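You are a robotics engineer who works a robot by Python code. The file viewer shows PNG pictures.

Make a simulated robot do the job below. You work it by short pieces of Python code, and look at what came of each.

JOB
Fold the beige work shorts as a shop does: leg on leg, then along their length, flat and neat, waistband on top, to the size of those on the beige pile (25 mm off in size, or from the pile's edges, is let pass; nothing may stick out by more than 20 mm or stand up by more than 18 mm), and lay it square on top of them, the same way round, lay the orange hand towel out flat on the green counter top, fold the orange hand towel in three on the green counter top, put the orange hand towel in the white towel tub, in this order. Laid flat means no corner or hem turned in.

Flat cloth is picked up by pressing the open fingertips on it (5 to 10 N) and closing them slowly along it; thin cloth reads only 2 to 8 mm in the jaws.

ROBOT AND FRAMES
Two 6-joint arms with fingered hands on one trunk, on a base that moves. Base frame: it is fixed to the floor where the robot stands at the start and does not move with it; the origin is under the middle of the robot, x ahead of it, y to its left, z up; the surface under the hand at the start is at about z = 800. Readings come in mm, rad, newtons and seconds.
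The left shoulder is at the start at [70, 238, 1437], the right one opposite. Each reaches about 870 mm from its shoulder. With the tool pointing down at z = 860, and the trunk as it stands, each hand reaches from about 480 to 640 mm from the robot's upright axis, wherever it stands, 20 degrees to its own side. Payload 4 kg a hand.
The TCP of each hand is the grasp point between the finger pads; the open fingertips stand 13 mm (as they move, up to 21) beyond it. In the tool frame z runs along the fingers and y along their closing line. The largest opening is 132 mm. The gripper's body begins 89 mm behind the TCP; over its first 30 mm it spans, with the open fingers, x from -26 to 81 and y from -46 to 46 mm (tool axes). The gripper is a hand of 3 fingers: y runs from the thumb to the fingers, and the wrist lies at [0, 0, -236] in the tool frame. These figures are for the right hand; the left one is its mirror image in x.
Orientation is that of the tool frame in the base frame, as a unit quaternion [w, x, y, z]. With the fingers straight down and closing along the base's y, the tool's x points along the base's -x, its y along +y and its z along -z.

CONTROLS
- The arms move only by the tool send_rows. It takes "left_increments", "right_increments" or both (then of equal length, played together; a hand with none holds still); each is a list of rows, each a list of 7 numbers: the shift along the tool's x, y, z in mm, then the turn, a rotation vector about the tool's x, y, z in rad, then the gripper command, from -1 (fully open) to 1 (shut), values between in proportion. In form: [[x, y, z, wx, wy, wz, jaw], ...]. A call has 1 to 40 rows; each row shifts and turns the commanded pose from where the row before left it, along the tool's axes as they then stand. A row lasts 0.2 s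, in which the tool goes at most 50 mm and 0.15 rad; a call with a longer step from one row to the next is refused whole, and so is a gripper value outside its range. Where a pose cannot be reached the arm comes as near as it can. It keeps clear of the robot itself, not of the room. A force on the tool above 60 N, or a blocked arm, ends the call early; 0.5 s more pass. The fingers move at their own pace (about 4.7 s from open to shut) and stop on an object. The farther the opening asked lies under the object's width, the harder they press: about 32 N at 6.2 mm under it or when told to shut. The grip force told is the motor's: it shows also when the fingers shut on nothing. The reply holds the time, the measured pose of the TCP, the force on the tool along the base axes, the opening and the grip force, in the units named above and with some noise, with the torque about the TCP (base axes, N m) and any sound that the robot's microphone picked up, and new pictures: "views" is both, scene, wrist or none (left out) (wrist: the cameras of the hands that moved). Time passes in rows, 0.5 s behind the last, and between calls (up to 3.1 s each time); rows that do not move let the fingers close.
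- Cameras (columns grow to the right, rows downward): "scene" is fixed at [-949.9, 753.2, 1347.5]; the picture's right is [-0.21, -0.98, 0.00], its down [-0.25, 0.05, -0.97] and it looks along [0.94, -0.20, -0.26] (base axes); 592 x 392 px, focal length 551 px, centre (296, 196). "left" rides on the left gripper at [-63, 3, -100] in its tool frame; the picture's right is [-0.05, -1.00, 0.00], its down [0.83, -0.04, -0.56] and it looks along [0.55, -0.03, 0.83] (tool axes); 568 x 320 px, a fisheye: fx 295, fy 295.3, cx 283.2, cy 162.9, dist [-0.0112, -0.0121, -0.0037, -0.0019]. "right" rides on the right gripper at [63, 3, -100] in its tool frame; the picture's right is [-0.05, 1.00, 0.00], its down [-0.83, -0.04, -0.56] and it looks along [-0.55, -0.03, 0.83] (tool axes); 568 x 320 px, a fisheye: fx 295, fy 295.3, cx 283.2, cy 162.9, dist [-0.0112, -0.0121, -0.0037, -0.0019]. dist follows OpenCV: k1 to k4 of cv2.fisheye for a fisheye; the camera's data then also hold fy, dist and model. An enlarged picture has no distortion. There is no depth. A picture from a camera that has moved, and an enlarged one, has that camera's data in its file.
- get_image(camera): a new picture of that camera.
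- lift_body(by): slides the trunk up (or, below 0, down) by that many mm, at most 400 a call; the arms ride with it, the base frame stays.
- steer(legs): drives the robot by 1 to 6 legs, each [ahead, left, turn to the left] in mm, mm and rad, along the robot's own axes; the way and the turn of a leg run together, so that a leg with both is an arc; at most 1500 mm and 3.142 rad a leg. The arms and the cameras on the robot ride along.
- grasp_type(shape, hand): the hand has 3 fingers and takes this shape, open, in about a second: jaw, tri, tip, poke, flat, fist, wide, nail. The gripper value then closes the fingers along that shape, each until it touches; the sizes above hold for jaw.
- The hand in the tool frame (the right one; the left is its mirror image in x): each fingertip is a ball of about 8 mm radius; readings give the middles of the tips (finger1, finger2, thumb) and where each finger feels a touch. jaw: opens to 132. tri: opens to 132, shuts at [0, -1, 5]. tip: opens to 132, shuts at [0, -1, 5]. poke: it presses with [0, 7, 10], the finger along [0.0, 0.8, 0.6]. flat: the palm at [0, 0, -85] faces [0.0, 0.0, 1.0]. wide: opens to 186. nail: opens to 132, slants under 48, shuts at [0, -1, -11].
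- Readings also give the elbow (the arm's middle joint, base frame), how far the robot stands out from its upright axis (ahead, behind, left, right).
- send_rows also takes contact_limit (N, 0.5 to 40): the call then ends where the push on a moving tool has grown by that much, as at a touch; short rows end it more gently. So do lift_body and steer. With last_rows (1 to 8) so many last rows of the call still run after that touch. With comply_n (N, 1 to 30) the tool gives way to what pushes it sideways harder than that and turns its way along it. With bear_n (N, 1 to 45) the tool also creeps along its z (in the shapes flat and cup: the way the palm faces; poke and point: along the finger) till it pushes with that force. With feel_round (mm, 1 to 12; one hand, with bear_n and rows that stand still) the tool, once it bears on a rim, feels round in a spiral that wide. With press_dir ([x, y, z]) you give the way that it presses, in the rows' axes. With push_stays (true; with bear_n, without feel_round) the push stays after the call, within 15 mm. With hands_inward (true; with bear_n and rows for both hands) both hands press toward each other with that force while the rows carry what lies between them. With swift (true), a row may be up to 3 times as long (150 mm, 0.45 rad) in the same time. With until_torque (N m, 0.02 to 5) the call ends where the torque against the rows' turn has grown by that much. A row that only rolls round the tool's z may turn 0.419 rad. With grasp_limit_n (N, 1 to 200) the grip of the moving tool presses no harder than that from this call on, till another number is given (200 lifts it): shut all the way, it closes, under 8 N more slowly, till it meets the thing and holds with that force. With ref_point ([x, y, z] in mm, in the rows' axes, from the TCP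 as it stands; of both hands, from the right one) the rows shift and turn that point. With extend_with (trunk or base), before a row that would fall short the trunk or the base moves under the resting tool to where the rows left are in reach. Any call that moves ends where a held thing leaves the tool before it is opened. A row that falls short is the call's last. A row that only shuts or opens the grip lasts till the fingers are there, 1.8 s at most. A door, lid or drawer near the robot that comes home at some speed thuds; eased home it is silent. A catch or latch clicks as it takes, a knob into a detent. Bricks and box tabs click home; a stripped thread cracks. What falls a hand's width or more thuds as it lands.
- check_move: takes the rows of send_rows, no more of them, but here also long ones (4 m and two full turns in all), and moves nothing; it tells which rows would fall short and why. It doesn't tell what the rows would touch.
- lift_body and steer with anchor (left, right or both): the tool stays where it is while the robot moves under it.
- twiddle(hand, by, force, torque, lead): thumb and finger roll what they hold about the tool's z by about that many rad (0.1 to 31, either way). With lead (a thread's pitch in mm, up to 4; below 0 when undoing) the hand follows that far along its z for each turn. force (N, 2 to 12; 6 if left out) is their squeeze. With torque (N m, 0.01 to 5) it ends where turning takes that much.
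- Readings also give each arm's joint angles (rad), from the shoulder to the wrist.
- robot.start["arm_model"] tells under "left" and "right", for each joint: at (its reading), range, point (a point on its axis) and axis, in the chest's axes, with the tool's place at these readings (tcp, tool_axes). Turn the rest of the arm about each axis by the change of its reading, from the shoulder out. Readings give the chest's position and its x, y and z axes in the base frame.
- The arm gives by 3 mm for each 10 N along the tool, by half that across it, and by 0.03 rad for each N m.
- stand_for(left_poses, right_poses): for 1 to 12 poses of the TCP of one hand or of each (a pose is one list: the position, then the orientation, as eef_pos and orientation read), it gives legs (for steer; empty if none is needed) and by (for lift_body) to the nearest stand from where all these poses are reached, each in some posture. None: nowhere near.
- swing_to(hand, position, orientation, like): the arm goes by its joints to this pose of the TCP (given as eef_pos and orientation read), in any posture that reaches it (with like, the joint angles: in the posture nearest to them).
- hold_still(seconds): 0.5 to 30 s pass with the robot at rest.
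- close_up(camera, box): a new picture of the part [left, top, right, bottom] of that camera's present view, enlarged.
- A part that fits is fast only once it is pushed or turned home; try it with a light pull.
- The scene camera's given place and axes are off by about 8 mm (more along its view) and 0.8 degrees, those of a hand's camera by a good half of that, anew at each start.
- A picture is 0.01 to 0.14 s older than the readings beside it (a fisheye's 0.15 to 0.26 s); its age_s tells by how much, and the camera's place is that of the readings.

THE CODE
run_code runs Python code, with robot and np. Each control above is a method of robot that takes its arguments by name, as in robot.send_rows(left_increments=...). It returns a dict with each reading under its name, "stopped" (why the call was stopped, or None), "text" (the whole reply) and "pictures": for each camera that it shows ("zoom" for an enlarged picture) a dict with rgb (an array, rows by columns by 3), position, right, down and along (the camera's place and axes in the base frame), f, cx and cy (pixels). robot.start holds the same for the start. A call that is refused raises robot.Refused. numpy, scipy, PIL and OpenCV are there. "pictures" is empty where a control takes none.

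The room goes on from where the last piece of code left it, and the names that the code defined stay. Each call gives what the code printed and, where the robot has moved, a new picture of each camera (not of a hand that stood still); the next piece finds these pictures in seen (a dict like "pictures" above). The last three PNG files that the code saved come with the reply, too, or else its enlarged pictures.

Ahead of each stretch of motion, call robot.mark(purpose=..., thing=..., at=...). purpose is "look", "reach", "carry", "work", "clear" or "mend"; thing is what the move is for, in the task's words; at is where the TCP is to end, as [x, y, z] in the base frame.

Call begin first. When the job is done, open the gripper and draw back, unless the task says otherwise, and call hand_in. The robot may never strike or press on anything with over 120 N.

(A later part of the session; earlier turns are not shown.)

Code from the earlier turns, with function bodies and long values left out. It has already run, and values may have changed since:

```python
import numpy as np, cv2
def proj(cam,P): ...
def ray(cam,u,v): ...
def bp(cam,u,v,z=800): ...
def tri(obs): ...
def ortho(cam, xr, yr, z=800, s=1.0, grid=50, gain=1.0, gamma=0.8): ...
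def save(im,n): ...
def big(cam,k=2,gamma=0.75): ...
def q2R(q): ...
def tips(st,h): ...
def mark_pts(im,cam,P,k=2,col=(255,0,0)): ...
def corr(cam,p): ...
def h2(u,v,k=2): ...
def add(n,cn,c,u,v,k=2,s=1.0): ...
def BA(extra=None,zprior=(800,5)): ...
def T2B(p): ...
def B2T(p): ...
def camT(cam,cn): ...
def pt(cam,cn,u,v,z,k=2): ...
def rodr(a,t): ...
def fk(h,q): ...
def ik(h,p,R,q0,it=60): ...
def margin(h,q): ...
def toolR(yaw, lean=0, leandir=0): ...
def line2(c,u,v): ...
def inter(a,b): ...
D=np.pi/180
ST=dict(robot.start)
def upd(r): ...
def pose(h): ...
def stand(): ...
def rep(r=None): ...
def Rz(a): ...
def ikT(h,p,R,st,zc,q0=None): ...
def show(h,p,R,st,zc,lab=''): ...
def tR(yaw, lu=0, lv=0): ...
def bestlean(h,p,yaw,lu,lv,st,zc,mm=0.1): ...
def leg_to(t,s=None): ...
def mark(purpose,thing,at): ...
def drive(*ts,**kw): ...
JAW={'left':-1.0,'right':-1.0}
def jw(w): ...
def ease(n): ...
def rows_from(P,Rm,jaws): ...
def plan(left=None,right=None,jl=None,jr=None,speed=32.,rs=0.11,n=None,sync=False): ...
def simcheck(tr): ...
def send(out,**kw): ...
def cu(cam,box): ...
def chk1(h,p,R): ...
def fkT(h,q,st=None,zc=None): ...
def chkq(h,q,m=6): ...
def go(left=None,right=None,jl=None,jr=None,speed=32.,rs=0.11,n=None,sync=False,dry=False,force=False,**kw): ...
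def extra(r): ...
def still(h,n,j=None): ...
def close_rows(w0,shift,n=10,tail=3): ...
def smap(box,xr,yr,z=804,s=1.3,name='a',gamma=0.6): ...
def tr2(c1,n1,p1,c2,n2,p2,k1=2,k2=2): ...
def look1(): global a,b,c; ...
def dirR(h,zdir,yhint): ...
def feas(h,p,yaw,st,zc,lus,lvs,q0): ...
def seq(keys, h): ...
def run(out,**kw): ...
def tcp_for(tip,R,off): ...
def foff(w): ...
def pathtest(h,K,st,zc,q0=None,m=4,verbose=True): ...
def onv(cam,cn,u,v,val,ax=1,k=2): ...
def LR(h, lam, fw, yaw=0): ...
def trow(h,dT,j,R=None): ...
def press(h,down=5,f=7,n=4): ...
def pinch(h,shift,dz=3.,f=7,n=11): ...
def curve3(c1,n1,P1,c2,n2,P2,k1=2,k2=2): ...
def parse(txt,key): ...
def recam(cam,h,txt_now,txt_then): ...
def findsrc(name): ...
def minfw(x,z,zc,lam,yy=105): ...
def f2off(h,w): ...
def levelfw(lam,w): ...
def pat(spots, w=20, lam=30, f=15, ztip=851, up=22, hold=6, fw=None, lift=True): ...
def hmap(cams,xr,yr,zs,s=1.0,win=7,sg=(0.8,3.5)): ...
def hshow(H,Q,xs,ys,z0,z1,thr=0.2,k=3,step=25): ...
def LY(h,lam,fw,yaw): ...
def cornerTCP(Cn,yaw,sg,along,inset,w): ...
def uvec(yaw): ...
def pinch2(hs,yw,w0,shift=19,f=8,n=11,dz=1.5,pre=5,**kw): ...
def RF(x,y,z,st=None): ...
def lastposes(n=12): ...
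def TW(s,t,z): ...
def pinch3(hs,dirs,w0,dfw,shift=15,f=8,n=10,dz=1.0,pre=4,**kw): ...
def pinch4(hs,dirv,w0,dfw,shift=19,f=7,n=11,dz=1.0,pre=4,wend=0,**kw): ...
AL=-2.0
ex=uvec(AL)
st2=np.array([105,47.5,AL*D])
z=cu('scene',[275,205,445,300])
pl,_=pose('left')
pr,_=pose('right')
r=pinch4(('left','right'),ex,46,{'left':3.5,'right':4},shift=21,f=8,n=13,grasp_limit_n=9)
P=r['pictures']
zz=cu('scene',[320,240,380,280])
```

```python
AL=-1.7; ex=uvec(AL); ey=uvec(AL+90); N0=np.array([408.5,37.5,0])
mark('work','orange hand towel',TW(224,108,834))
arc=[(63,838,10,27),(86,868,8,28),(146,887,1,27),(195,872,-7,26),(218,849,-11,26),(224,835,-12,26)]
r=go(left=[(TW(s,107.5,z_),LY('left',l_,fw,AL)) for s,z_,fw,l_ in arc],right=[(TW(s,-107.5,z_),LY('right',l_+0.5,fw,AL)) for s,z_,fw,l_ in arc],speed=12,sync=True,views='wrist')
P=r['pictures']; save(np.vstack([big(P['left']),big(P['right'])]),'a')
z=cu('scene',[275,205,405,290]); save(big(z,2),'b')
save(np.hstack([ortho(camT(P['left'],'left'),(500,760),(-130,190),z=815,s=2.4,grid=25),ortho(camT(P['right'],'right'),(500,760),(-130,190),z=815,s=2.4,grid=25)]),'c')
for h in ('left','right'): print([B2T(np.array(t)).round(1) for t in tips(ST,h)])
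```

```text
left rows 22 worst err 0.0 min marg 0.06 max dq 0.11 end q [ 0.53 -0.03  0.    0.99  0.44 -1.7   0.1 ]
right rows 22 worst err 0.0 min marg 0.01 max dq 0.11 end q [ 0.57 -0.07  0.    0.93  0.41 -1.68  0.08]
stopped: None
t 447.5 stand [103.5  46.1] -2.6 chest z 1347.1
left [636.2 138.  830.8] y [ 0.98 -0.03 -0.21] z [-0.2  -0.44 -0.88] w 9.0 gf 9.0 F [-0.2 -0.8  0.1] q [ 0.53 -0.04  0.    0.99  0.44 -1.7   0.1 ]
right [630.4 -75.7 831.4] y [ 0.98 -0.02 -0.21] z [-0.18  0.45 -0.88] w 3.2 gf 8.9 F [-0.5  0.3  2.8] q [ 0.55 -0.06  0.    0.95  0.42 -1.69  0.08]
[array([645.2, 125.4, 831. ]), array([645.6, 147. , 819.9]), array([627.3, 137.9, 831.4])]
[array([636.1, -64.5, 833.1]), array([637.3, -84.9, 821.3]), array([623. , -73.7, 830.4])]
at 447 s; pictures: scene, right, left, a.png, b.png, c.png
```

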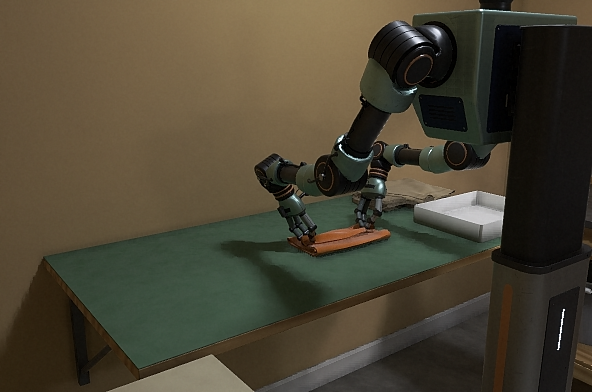

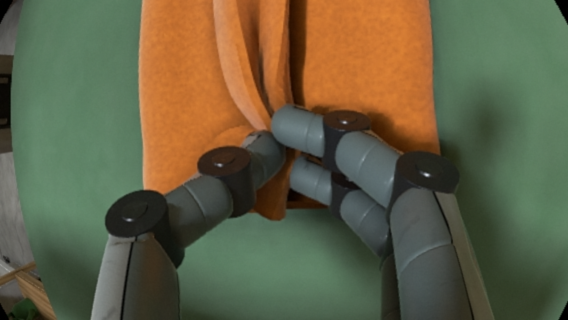

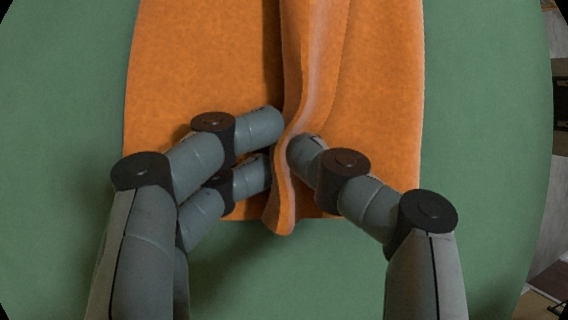

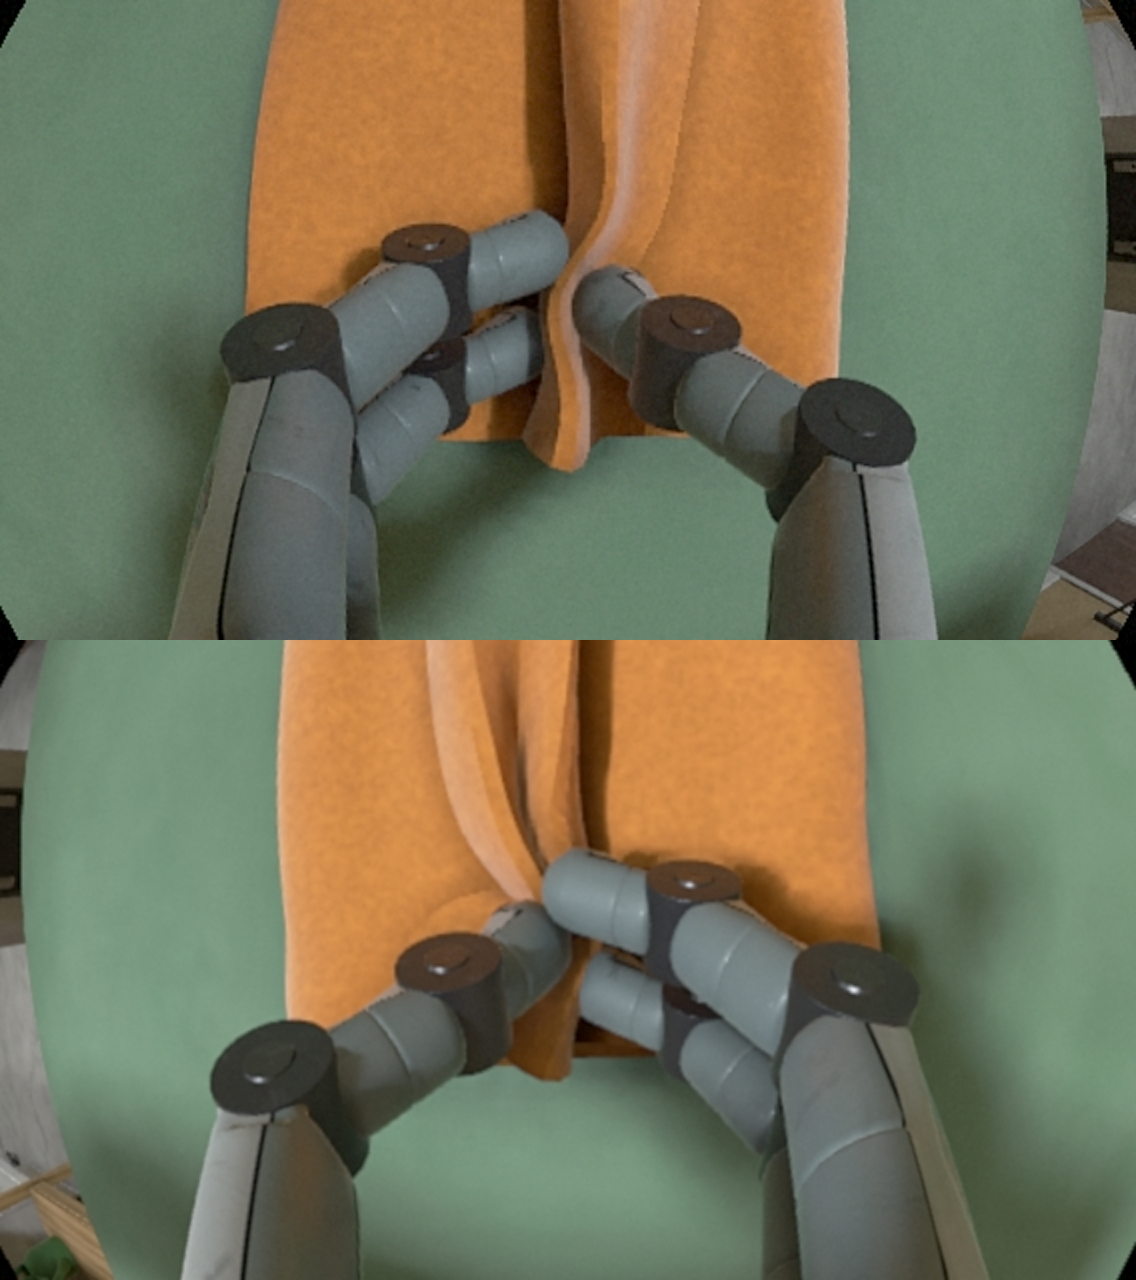

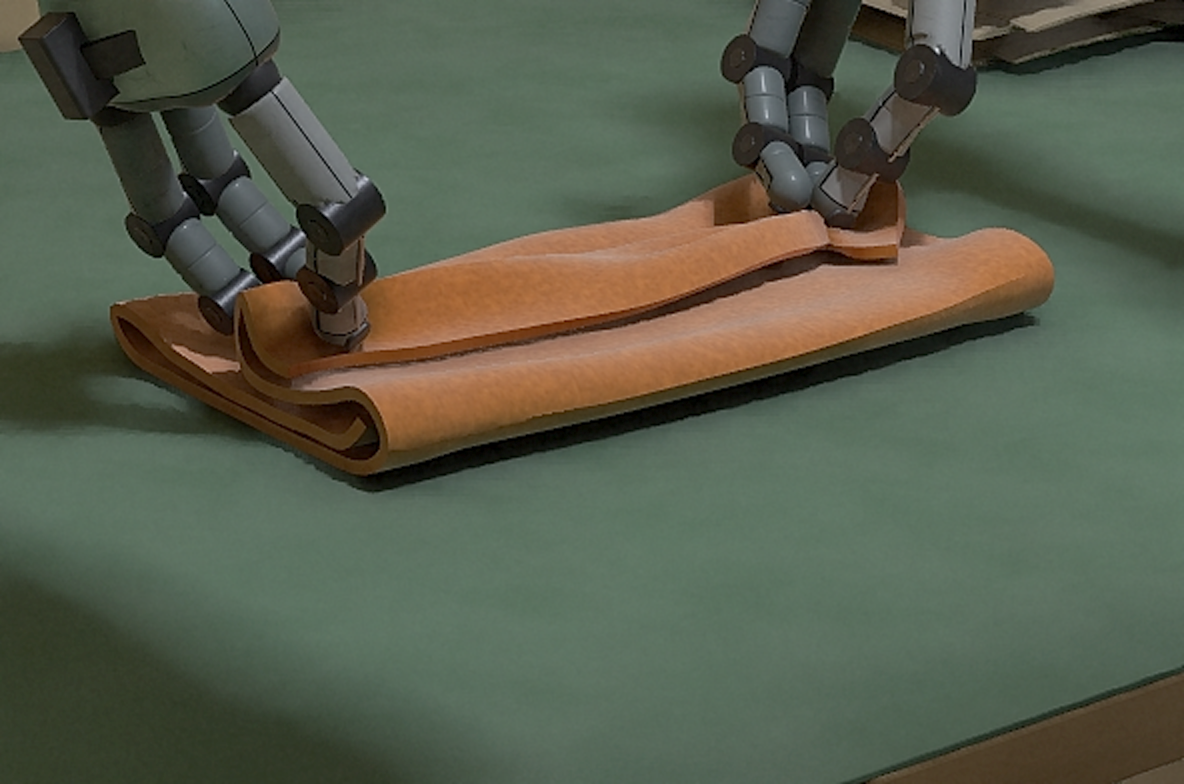

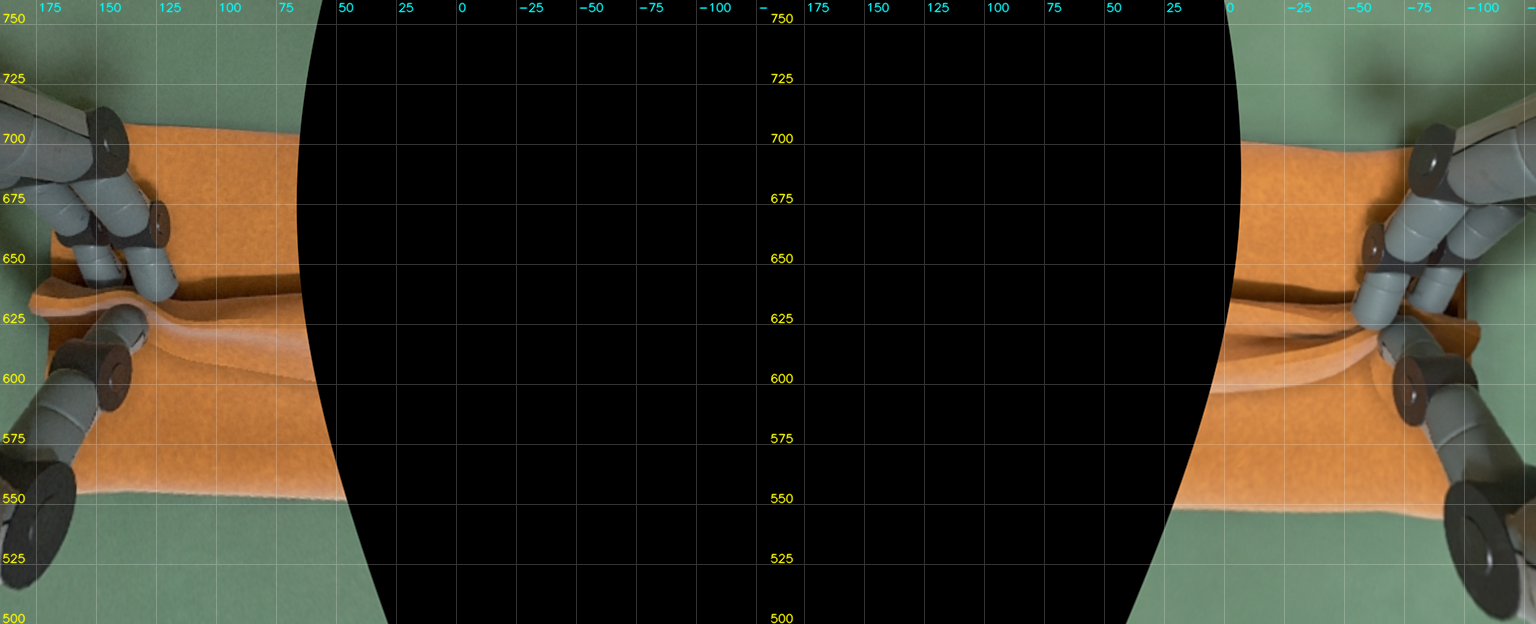

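```python
pl,Rl=pose('left'); pr,Rr_=pose('right')
r=go(left=[(pl+[3,0,4],None),(pl+[9,-0.3,3],None)],right=[(pr+[3,0,4],None),(pr+[10,-0.3,3],None)],speed=5,sync=True,views='none')
def thoff(w): return [0,-(w/2+9),4]
w=54; out={}
for h,v_ in (('left',126),('right',-62)):
    p,R=pose(h); Rn=LY(h,26,11,AL)
    pe=tcp_for([p[0]-50,v_,848],Rn,thoff(w))
    JAW[h]=jw(8)
    out[h]=seq([(p+[3,0,1],None,20,3),(p+[4,0,14],LY(h,26,-6,AL),36,3),(pe,Rn,w,4),(None,None,w,1)],h)
mark('clear','orange hand towel',tcp_for([595,126,848],LY('left',26,11,AL),thoff(w)))
r=run(out,views='wrist')
P=r['pictures']; save(np.vstack([big(P['left']),big(P['right'])]),'a')
z=cu('scene',[275,205,405,290]); save(big(z,2),'b')
save(np.hstack([ortho(camT(P['left'],'left'),(500,760),(-130,190),z=822,s=2.4,grid=25),ortho(camT(P['right'],'right'),(500,760),(-130,190),z=822,s=2.4,grid=25)]),'c')
for h in ('left','right'): print([B2T(np.array(t)).round(1) for t in tips(ST,h)])
```

```text
left rows 4 worst err 0.0 min marg 0.12 max dq 0.03 end q [ 0.58 -0.03  0.    0.91  0.44 -1.67  0.09]
right rows 4 worst err 0.0 min marg 0.08 max dq 0.03 end q [ 0.62 -0.07  0.    0.83  0.41 -1.65  0.07]
stopped: None
t 448.8 stand [103.5  46.1] -2.6 chest z 1347.0
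left [645.9 137.8 833.2] y [ 0.98 -0.03 -0.21] z [-0.2  -0.43 -0.88] w 9.0 gf 8.8 F [-0.  -0.5 -0.1] q [ 0.57 -0.04  0.    0.94  0.44 -1.68  0.09]
right [640.5 -76.1 834.1] y [ 0.98 -0.02 -0.21] z [-0.18  0.45 -0.88] w 3.2 gf 8.7 F [-0.6  0.4  1.6] q [ 0.6  -0.06  0.    0.89  0.42 -1.67  0.08]
stopped: None
t 451.6 stand [103.6  46.2] -2.6 chest z 1347.0
left [631.  127.  858.6] y [ 0.98 -0.03  0.19] z [ 0.15 -0.44 -0.88] w 53.4 gf 0.1 F [-0.   0.4  0.1] q [ 0.21 -0.09  0.    1.54  0.36 -1.56  0.01]
right [625.5 -65.2 858.3] y [ 0.98 -0.03  0.19] z [ 0.18  0.43 -0.88] w 52.8 gf 0.0 F [-0.6 -0.3  0.8] q [ 0.22 -0.12  0.    1.52  0.33 -1.56 -0.01]
[array([664.8, 112. , 865.8]), array([668.2, 134.6, 855.2]), array([595.8, 126.3, 848.1])]
[array([660.5, -53.7, 865.9]), array([662.4, -74.6, 855.5]), array([590.5, -62.6, 848.4])]
at 452 s; pictures: scene, right, left, a.png, b.png, c.png
```

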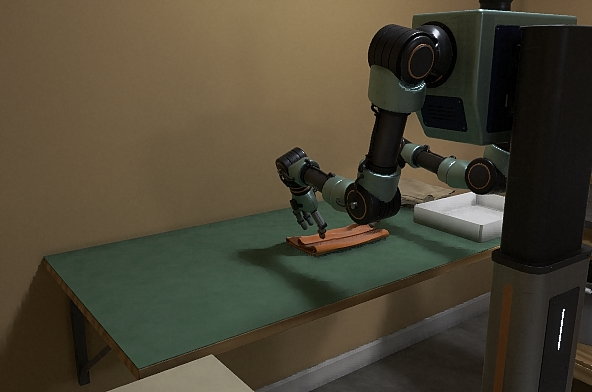

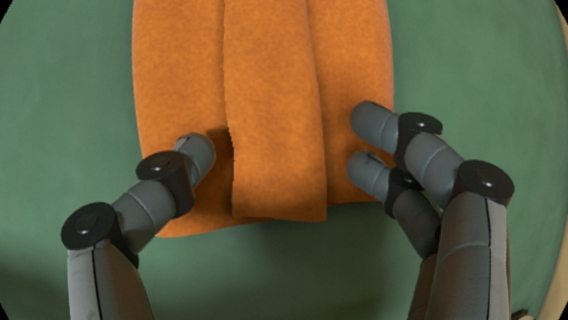

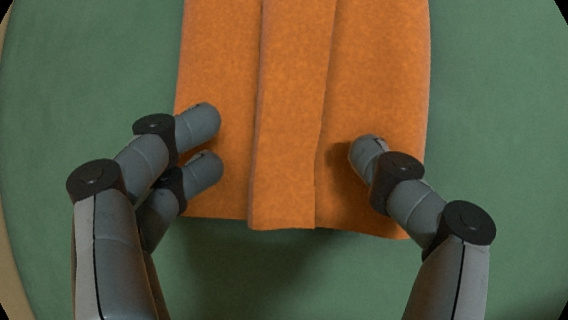

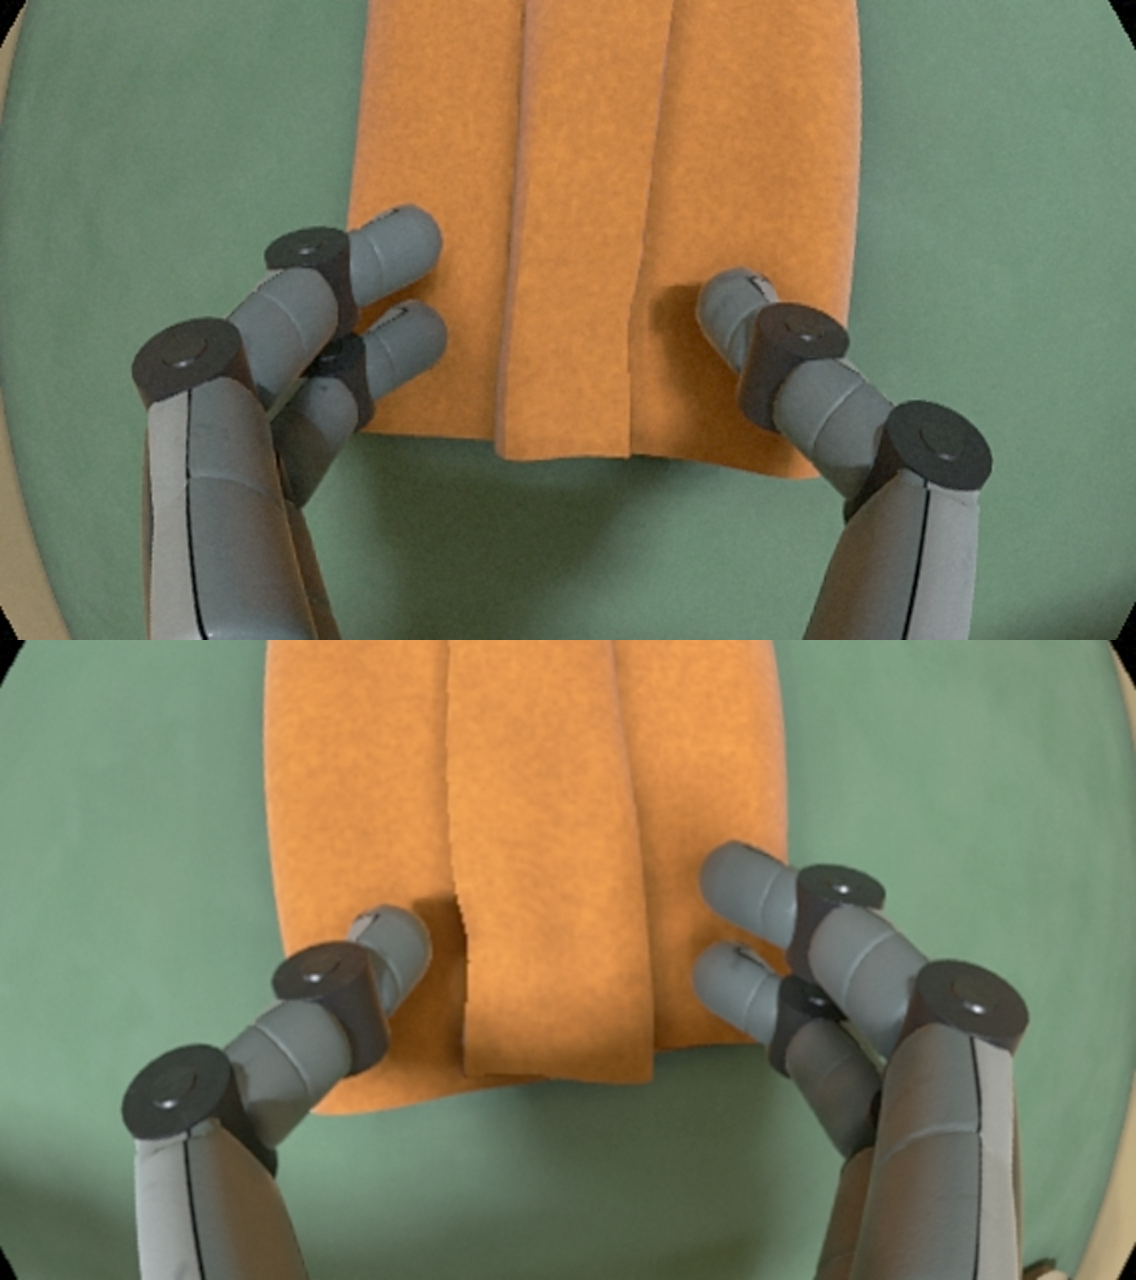

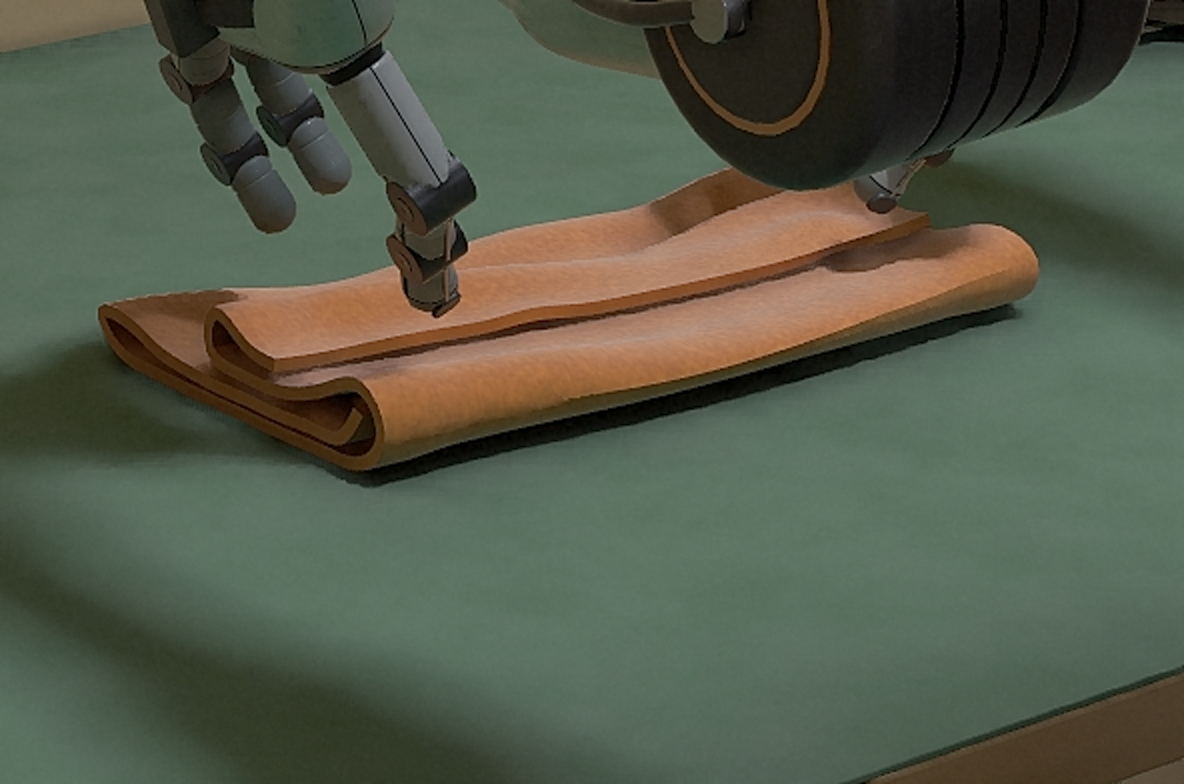

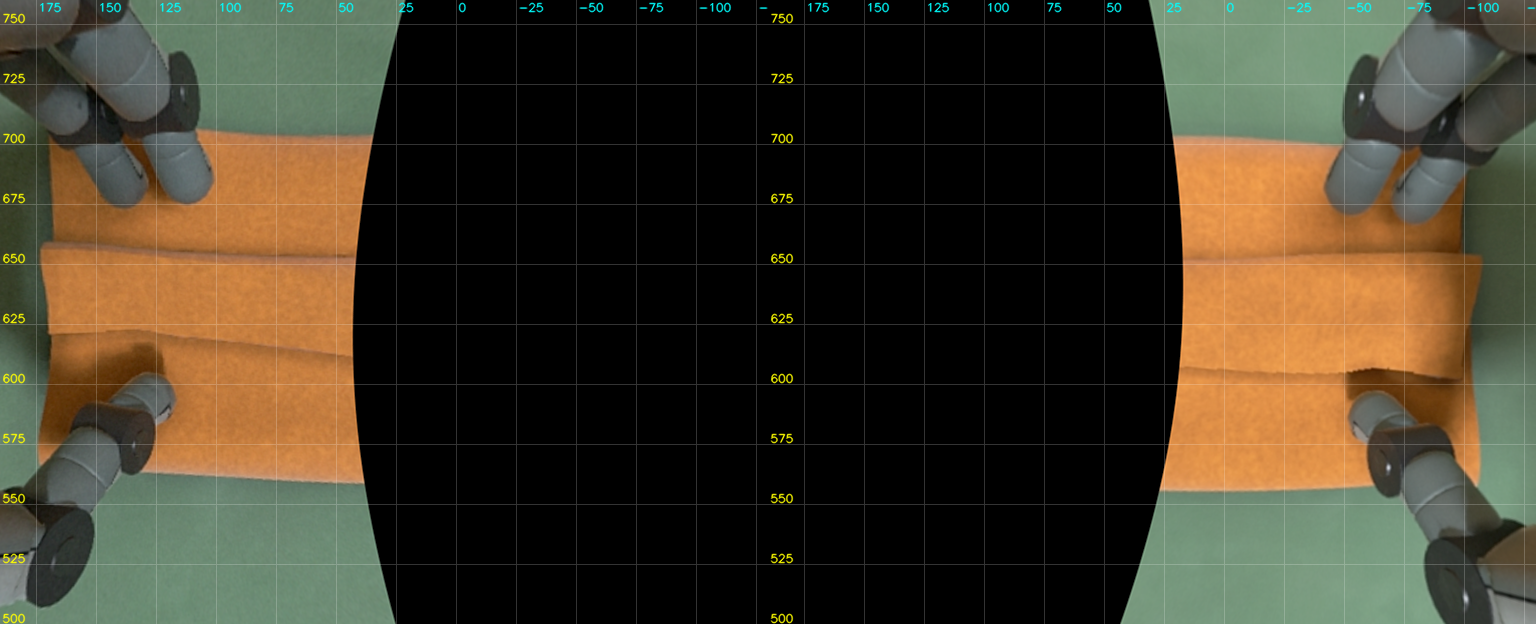

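```python
print('hem L',tr2(P['left'],'left',(630,456),z,'scene',(274,360)))
print('hem R',tr2(P['right'],'right',(467,1075-640),z,'scene',(927,213)))
for p in [(105,308),(215,308),(274,360),(274,372),(300,386),(320,385),(350,378),(383,425),(362,470)]: print(p,onv(z,'scene',*p,170,1).round(1))
# hem along its length: intersect scene ray with the wrist camera's hem line
def hemz(cam,cn,pw,ps):
    A=np.array([pt(cam,cn,*pw,zz_) for zz_ in (815.,835.)]); cs=camT(z,'scene'); best=None
    for zz_ in np.arange(812,840,0.5):
        Q=A[0]+(A[1]-A[0])*(zz_-815)/20; uv=proj(cs,Q[None])[0]*2+0.5
        e=abs(np.interp(uv[0],[q[0] for q in ps],[q[1] for q in ps])-uv[1])
        if best is None or e<best[0]: best=(e,Q)
    return best[1].round(1)
ps=[(274,360),(400,337),(520,312),(620,296),(700,276),(800,253),(860,234),(927,213)]
for pw in ((633,320),(645,220),(668,20)): print('L',hemz(P['left'],'left',pw,ps))
for pw in ((465,300),(450,180),(448,20)): print('R',hemz(P['right'],'right',pw,ps))
```

```text
hem L (array([620.5, 168.5, 824.8]), 0.1)
hem R (array([602.6, -97.7, 826.6]), 0.6)
(105, 308) [708. 170. 818.]
(215, 308) [648.9 170.  834.3]
(274, 360) [618.4 170.  825.7]
(274, 372) [618.4 170.  821.7]
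(300, 386) [605.2 170.  820.9]
(320, 385) [595.3 170.  824.1]
(350, 378) [580.6 170.  830.7]
(383, 425) [564.4 170.  820.3]
(362, 470) [574.3 170.  802.8]
L [621.5 131.9 822. ]
L [619.1 105.6 822. ]
L [613.1  49.4 821.5]
R [606.3 -62.7 823. ]
R [605.2 -31.9 823. ]
R [607.   12.1 823. ]
at 452 s; pictures: none, as the robot has not moved
```

```python
pl,_=pose('left'); pr,_=pose('right')
tl=B2T(np.array(tips(ST,'left')[2])); tr_=B2T(np.array(tips(ST,'right')[2]))
def sw(p,t,pts): return [(p+np.array([u_-t[0],-0.03*(u_-t[0]),z_-t[2]]),None) for u_,z_ in pts]
WL=sw(pl,tl,[(604,832),(612,826.5),(645,826.5),(675,830),(708,840)])
WR=sw(pr,tr_,[(592,833),(598,827.5),(635,827),(670,830),(706,840)])
mark('work','orange hand towel',WL[-1][0])
r=go(left=WL,right=WR,speed=8,sync=True,views='wrist')
P=r['pictures']; save(np.vstack([big(P['left']),big(P['right'])]),'a')
z=cu('scene',[270,200,400,285]); save(big(z,2),'b')
save(np.hstack([ortho(camT(P['left'],'left'),(520,780),(-130,190),z=818,s=2.4,grid=25),ortho(camT(P['right'],'right'),(520,780),(-130,190),z=818,s=2.4,grid=25)]),'c')
for h in ('left','right'): print([B2T(np.array(t)).round(1) for t in tips(ST,h)])
```

```text
left rows 21 worst err 0.0 min marg 0.07 max dq 0.04 end q [ 0.64 -0.05  0.    0.87  0.42 -1.33 -0.07]
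right rows 21 worst err 0.0 min marg 0.02 max dq 0.05 end q [ 0.69 -0.09  0.    0.78  0.39 -1.29 -0.08]
stopped: None
t 456.8 stand [103.5  46.1] -2.6 chest z 1347.0
left [742.4 123.3 850.6] y [ 0.98 -0.03  0.19] z [ 0.15 -0.44 -0.88] w 53.4 gf 0.1 F [-0.2  0.4 -0.2] q [ 0.61 -0.06  0.    0.92  0.41 -1.35 -0.06]
right [741.  -68.4 849.9] y [ 0.98 -0.03  0.19] z [ 0.18  0.43 -0.88] w 53.1 gf 0.1 F [-0.6 -0.6  1. ] q [ 0.66 -0.08  0.    0.84  0.39 -1.32 -0.07]
[array([776.2, 108.3, 857.8]), array([779.6, 130.9, 847.1]), array([707.2, 122.7, 840.1])]
[array([776. , -56.9, 857.4]), array([777.9, -77.8, 847. ]), array([705.9, -65.9, 840.1])]
at 457 s; pictures: scene, right, left, a.png, b.png, c.png
```

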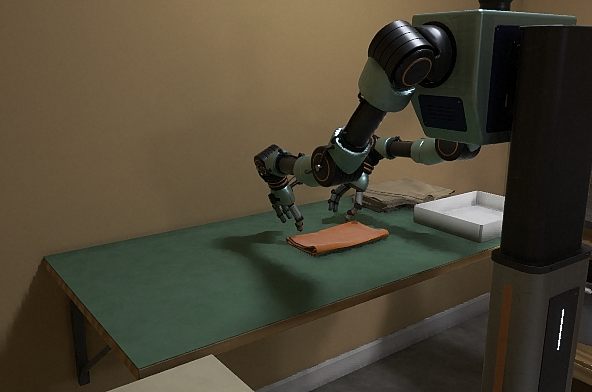

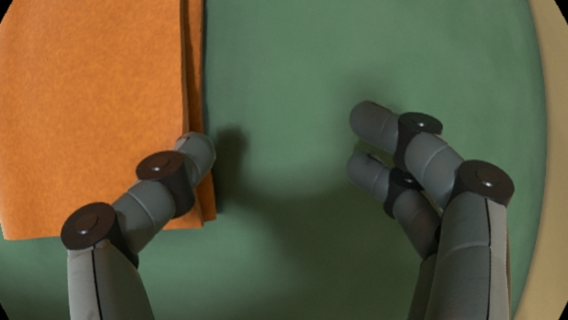

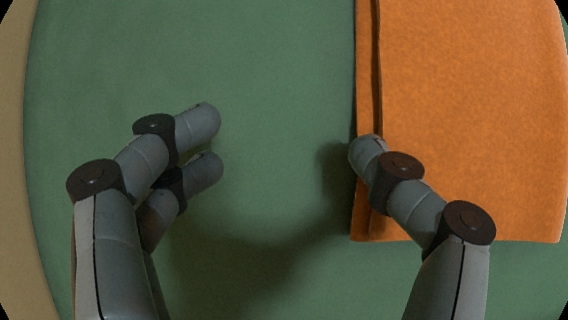

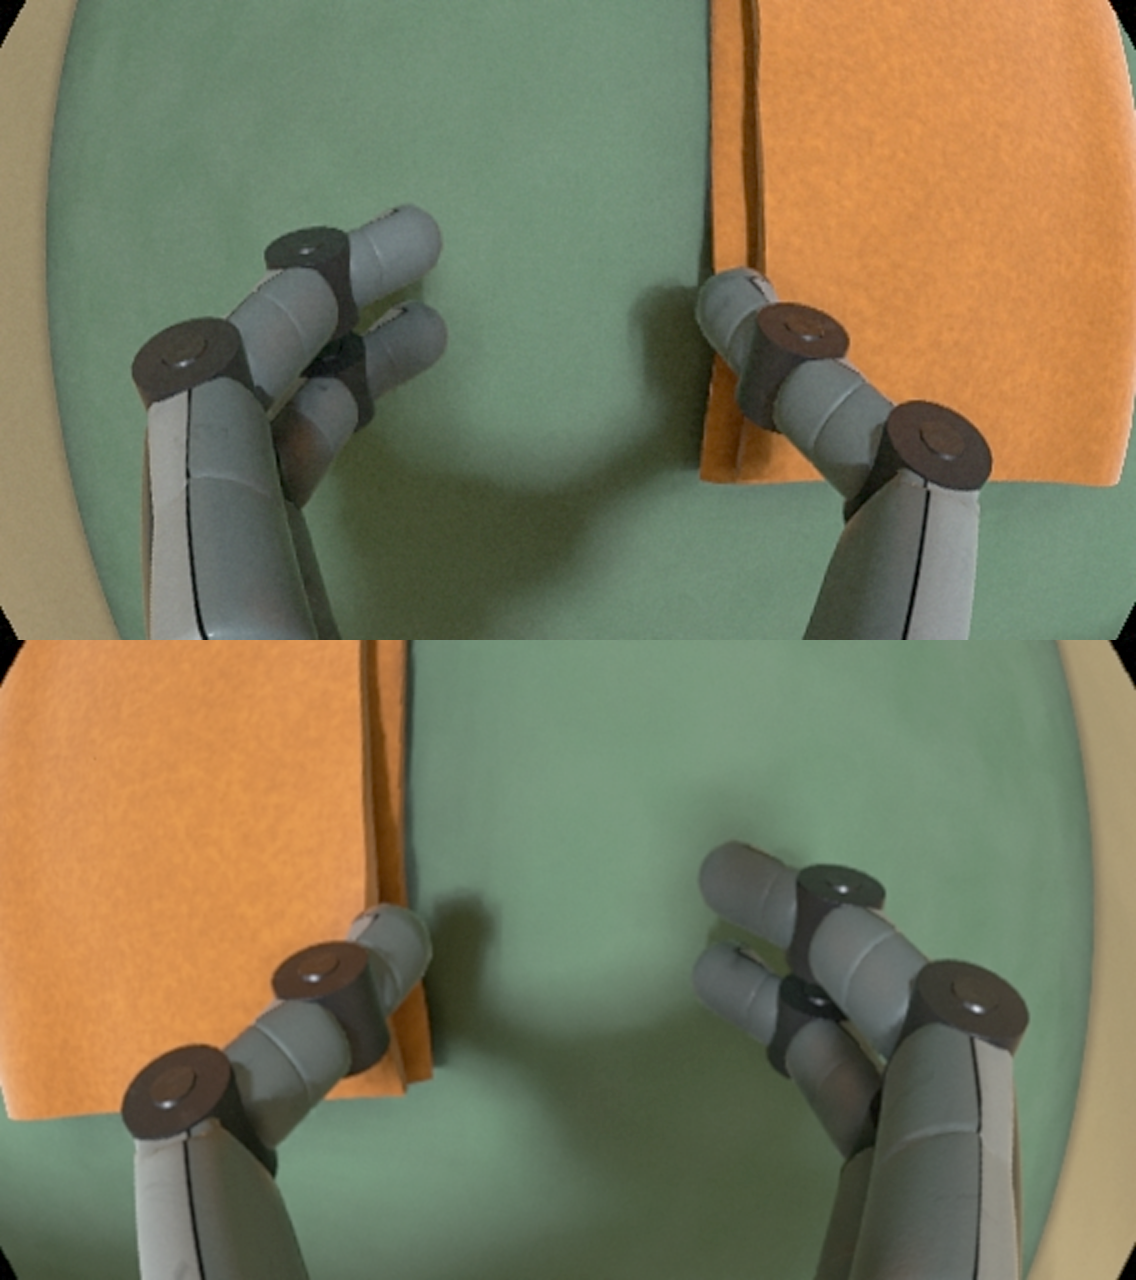

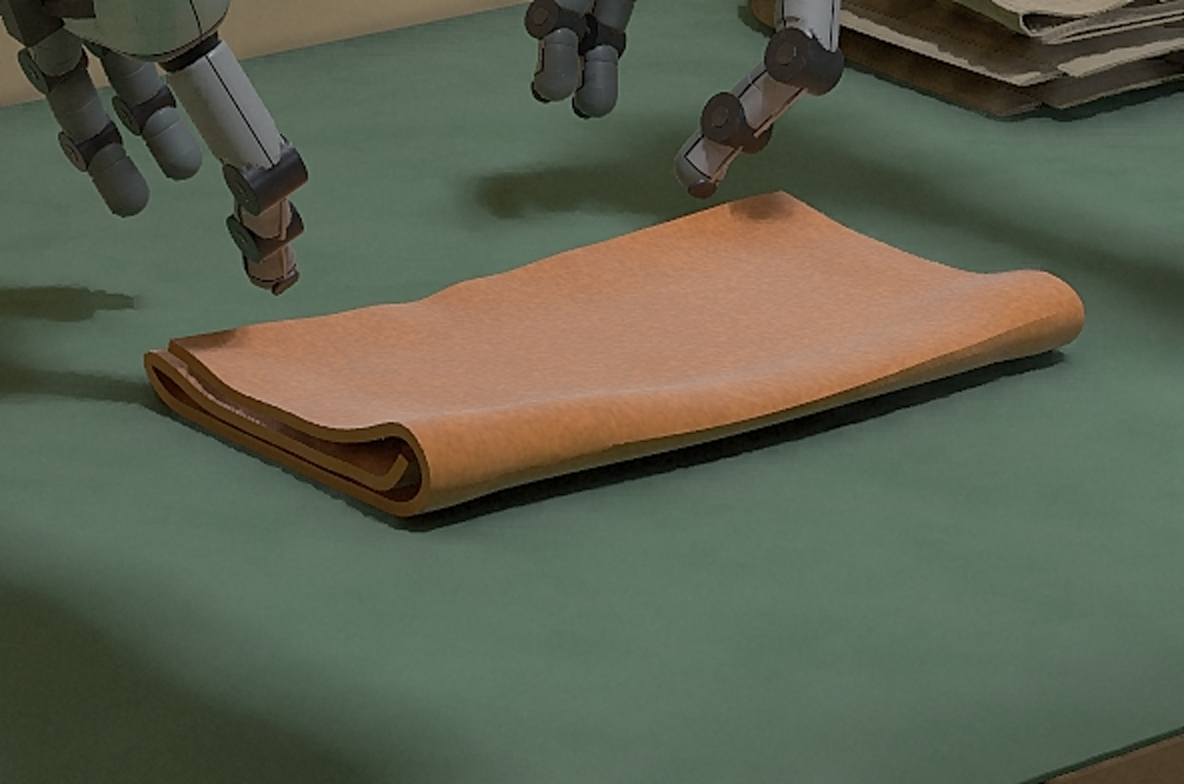

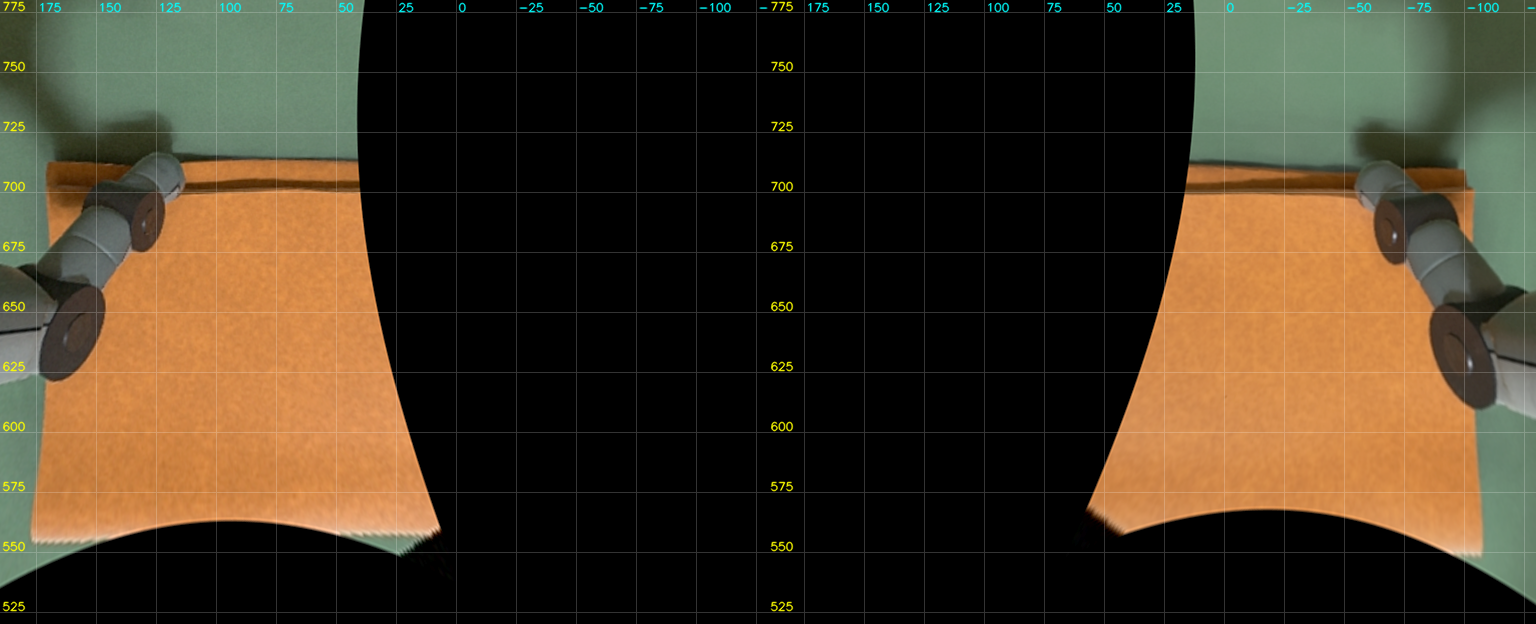

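```python
za=cu('scene',[282,230,322,260]); zb=cu('scene',[360,218,396,244]); zt=cu('scene',[405,180,515,250])
save(np.vstack([big(za,1),big(zb,1)]),'a'); save(big(zt,2),'b')
for p in [(148,355),(170,342),(330,432),(395,423),(428,470),(410,516)]: print(p,onv(z,'scene',*p,171,1).round(1))
for p in [(781,192),(980,272),(1035,270),(1084,315),(1060,350)]: print(p,onv(z,'scene',*p,-104,1).round(1))
print('near fold L',tr2(P['left'],'left',(1100,486),z,'scene',(408,425)),'R',tr2(P['right'],'right',(30,1118-640),z,'scene',(1055,275)))
```

```text
(148, 355) [708.1 171.  817.6]
(170, 342) [696.  171.  825.4]
(330, 432) [611.8 171.  819. ]
(395, 423) [579.7 171.  831.3]
(428, 470) [563.5 171.  820.9]
(410, 516) [571.9 171.  803.5]
(781, 192) [ 703.6 -104.   824.1]
(980, 272) [ 604.3 -104.   820.2]
(1035, 270) [ 578.8 -104.   827.6]
(1084, 315) [ 555.6 -104.   817.9]
(1060, 350) [ 565.7 -104.   802.8]
near fold L (array([577.4, 170. , 830.6]), 1.8) R (array([ 571.3, -104.6,  826.9]), 1.2)
at 457 s; pictures: a.png, b.png
```

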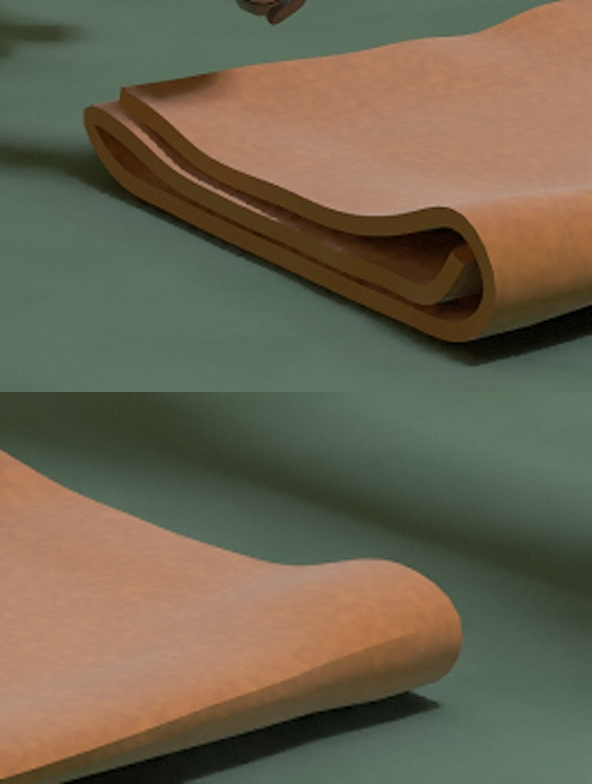

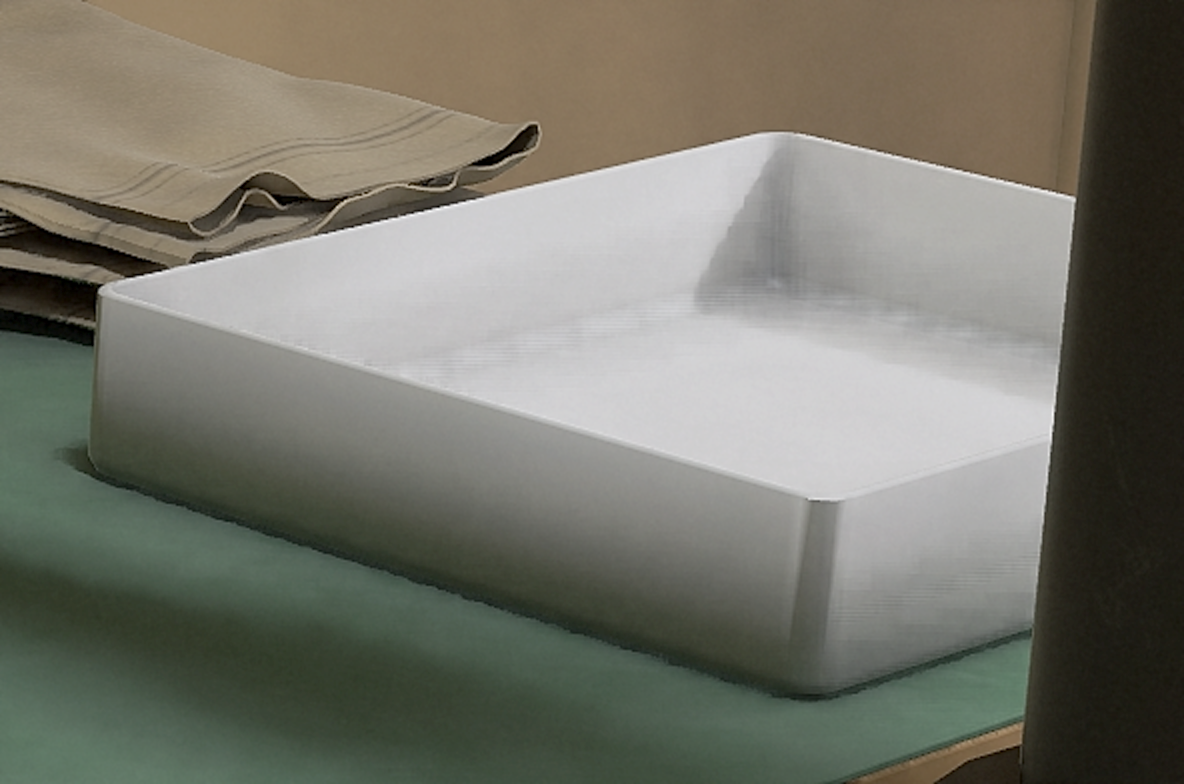

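```python
for n_,p in dict(FL=(100,290),FR=(778,133),NL=(822,499),R2=(1070,197),N2=(1048,436)).items(): print(n_,pt(zt,'scene',*p,861))
print('foot',pt(zt,'scene',95,472,800),pt(zt,'scene',812,693,800))
r=upd(robot.hold_still(seconds=1.5))
AL=-1.3; ex=uvec(AL); ey=uvec(AL+90); w=54
RL=LY('left',27,13,AL); RR=LY('right',28,13,AL)
pl0=tcp_for([562+54,139,828],RL,f2off('left',w)); pr0=tcp_for([557+54,-74,828],RR,f2off('right',w)); print(pl0,pr0)
pl,_=pose('left'); pr,_=pose('right')
mark('reach','orange hand towel',pl0)
r=go(left=[(pl+[-40,0,12],None),(pl0+[18,0,30],RL),(pl0+[0,0,16],None),(pl0,None)],right=[(pr+[-40,0,12],None),(pr0+[18,0,30],RR),(pr0+[0,0,16],None),(pr0,None)],speed=20,sync=True,views='wrist')
P=r['pictures']; save(np.vstack([big(P['left']),big(P['right'])]),'a')
z=cu('scene',[275,205,405,290]); save(big(z,2),'b')
for h in ('left','right'): print([B2T(np.array(t)).round(1) for t in tips(ST,h)])
```

```text
FL [ 625.5 -293.5  861. ]
FR [ 623.8 -634.4  861. ]
NL [ 364.  -289.4  861. ]
R2 [ 514.4 -637.8  861. ]
N2 [ 361.8 -392.3  861. ]
foot [ 629.4 -300.8  800. ] [ 371.  -303.5  800. ]
[579.545 131.267 829.515] [574.896 -64.79  829.659]
left rows 13 worst err 0.0 min marg 0.07 max dq 0.11 end q [ 0.02 -0.07  0.    1.66  0.4  -1.46 -0.04]
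right rows 13 worst err 0.0 min marg 0.03 max dq 0.12 end q [ 0.05 -0.11  0.    1.61  0.38 -1.47 -0.08]
stopped: None
t 461.4 stand [103.5  46.1] -2.6 chest z 1347.1
left [579.  131.8 829.9] y [ 0.97 -0.02  0.22] z [ 0.19 -0.46 -0.87] w 53.4 gf 0.1 F [0.2 0.6 0.2] q [ 0.02 -0.08  0.    1.67  0.39 -1.47 -0.04]
right [574.1 -64.9 829.5] y [ 0.97 -0.02  0.22] z [ 0.21  0.47 -0.86] w 53.1 gf 0.1 F [-0.3 -0.5  0.6] q [ 0.04 -0.1   0.    1.63  0.4  -1.48 -0.08]
[array([612.6, 116.9, 838.6]), array([616.4, 139.3, 827.7]), array([544.3, 131. , 818.1])]
[array([608.5, -52.9, 838.8]), array([611.3, -73.3, 827.7]), array([539.4, -62.8, 818.4])]
at 461 s; pictures: scene, right, left, a.png, b.png
```

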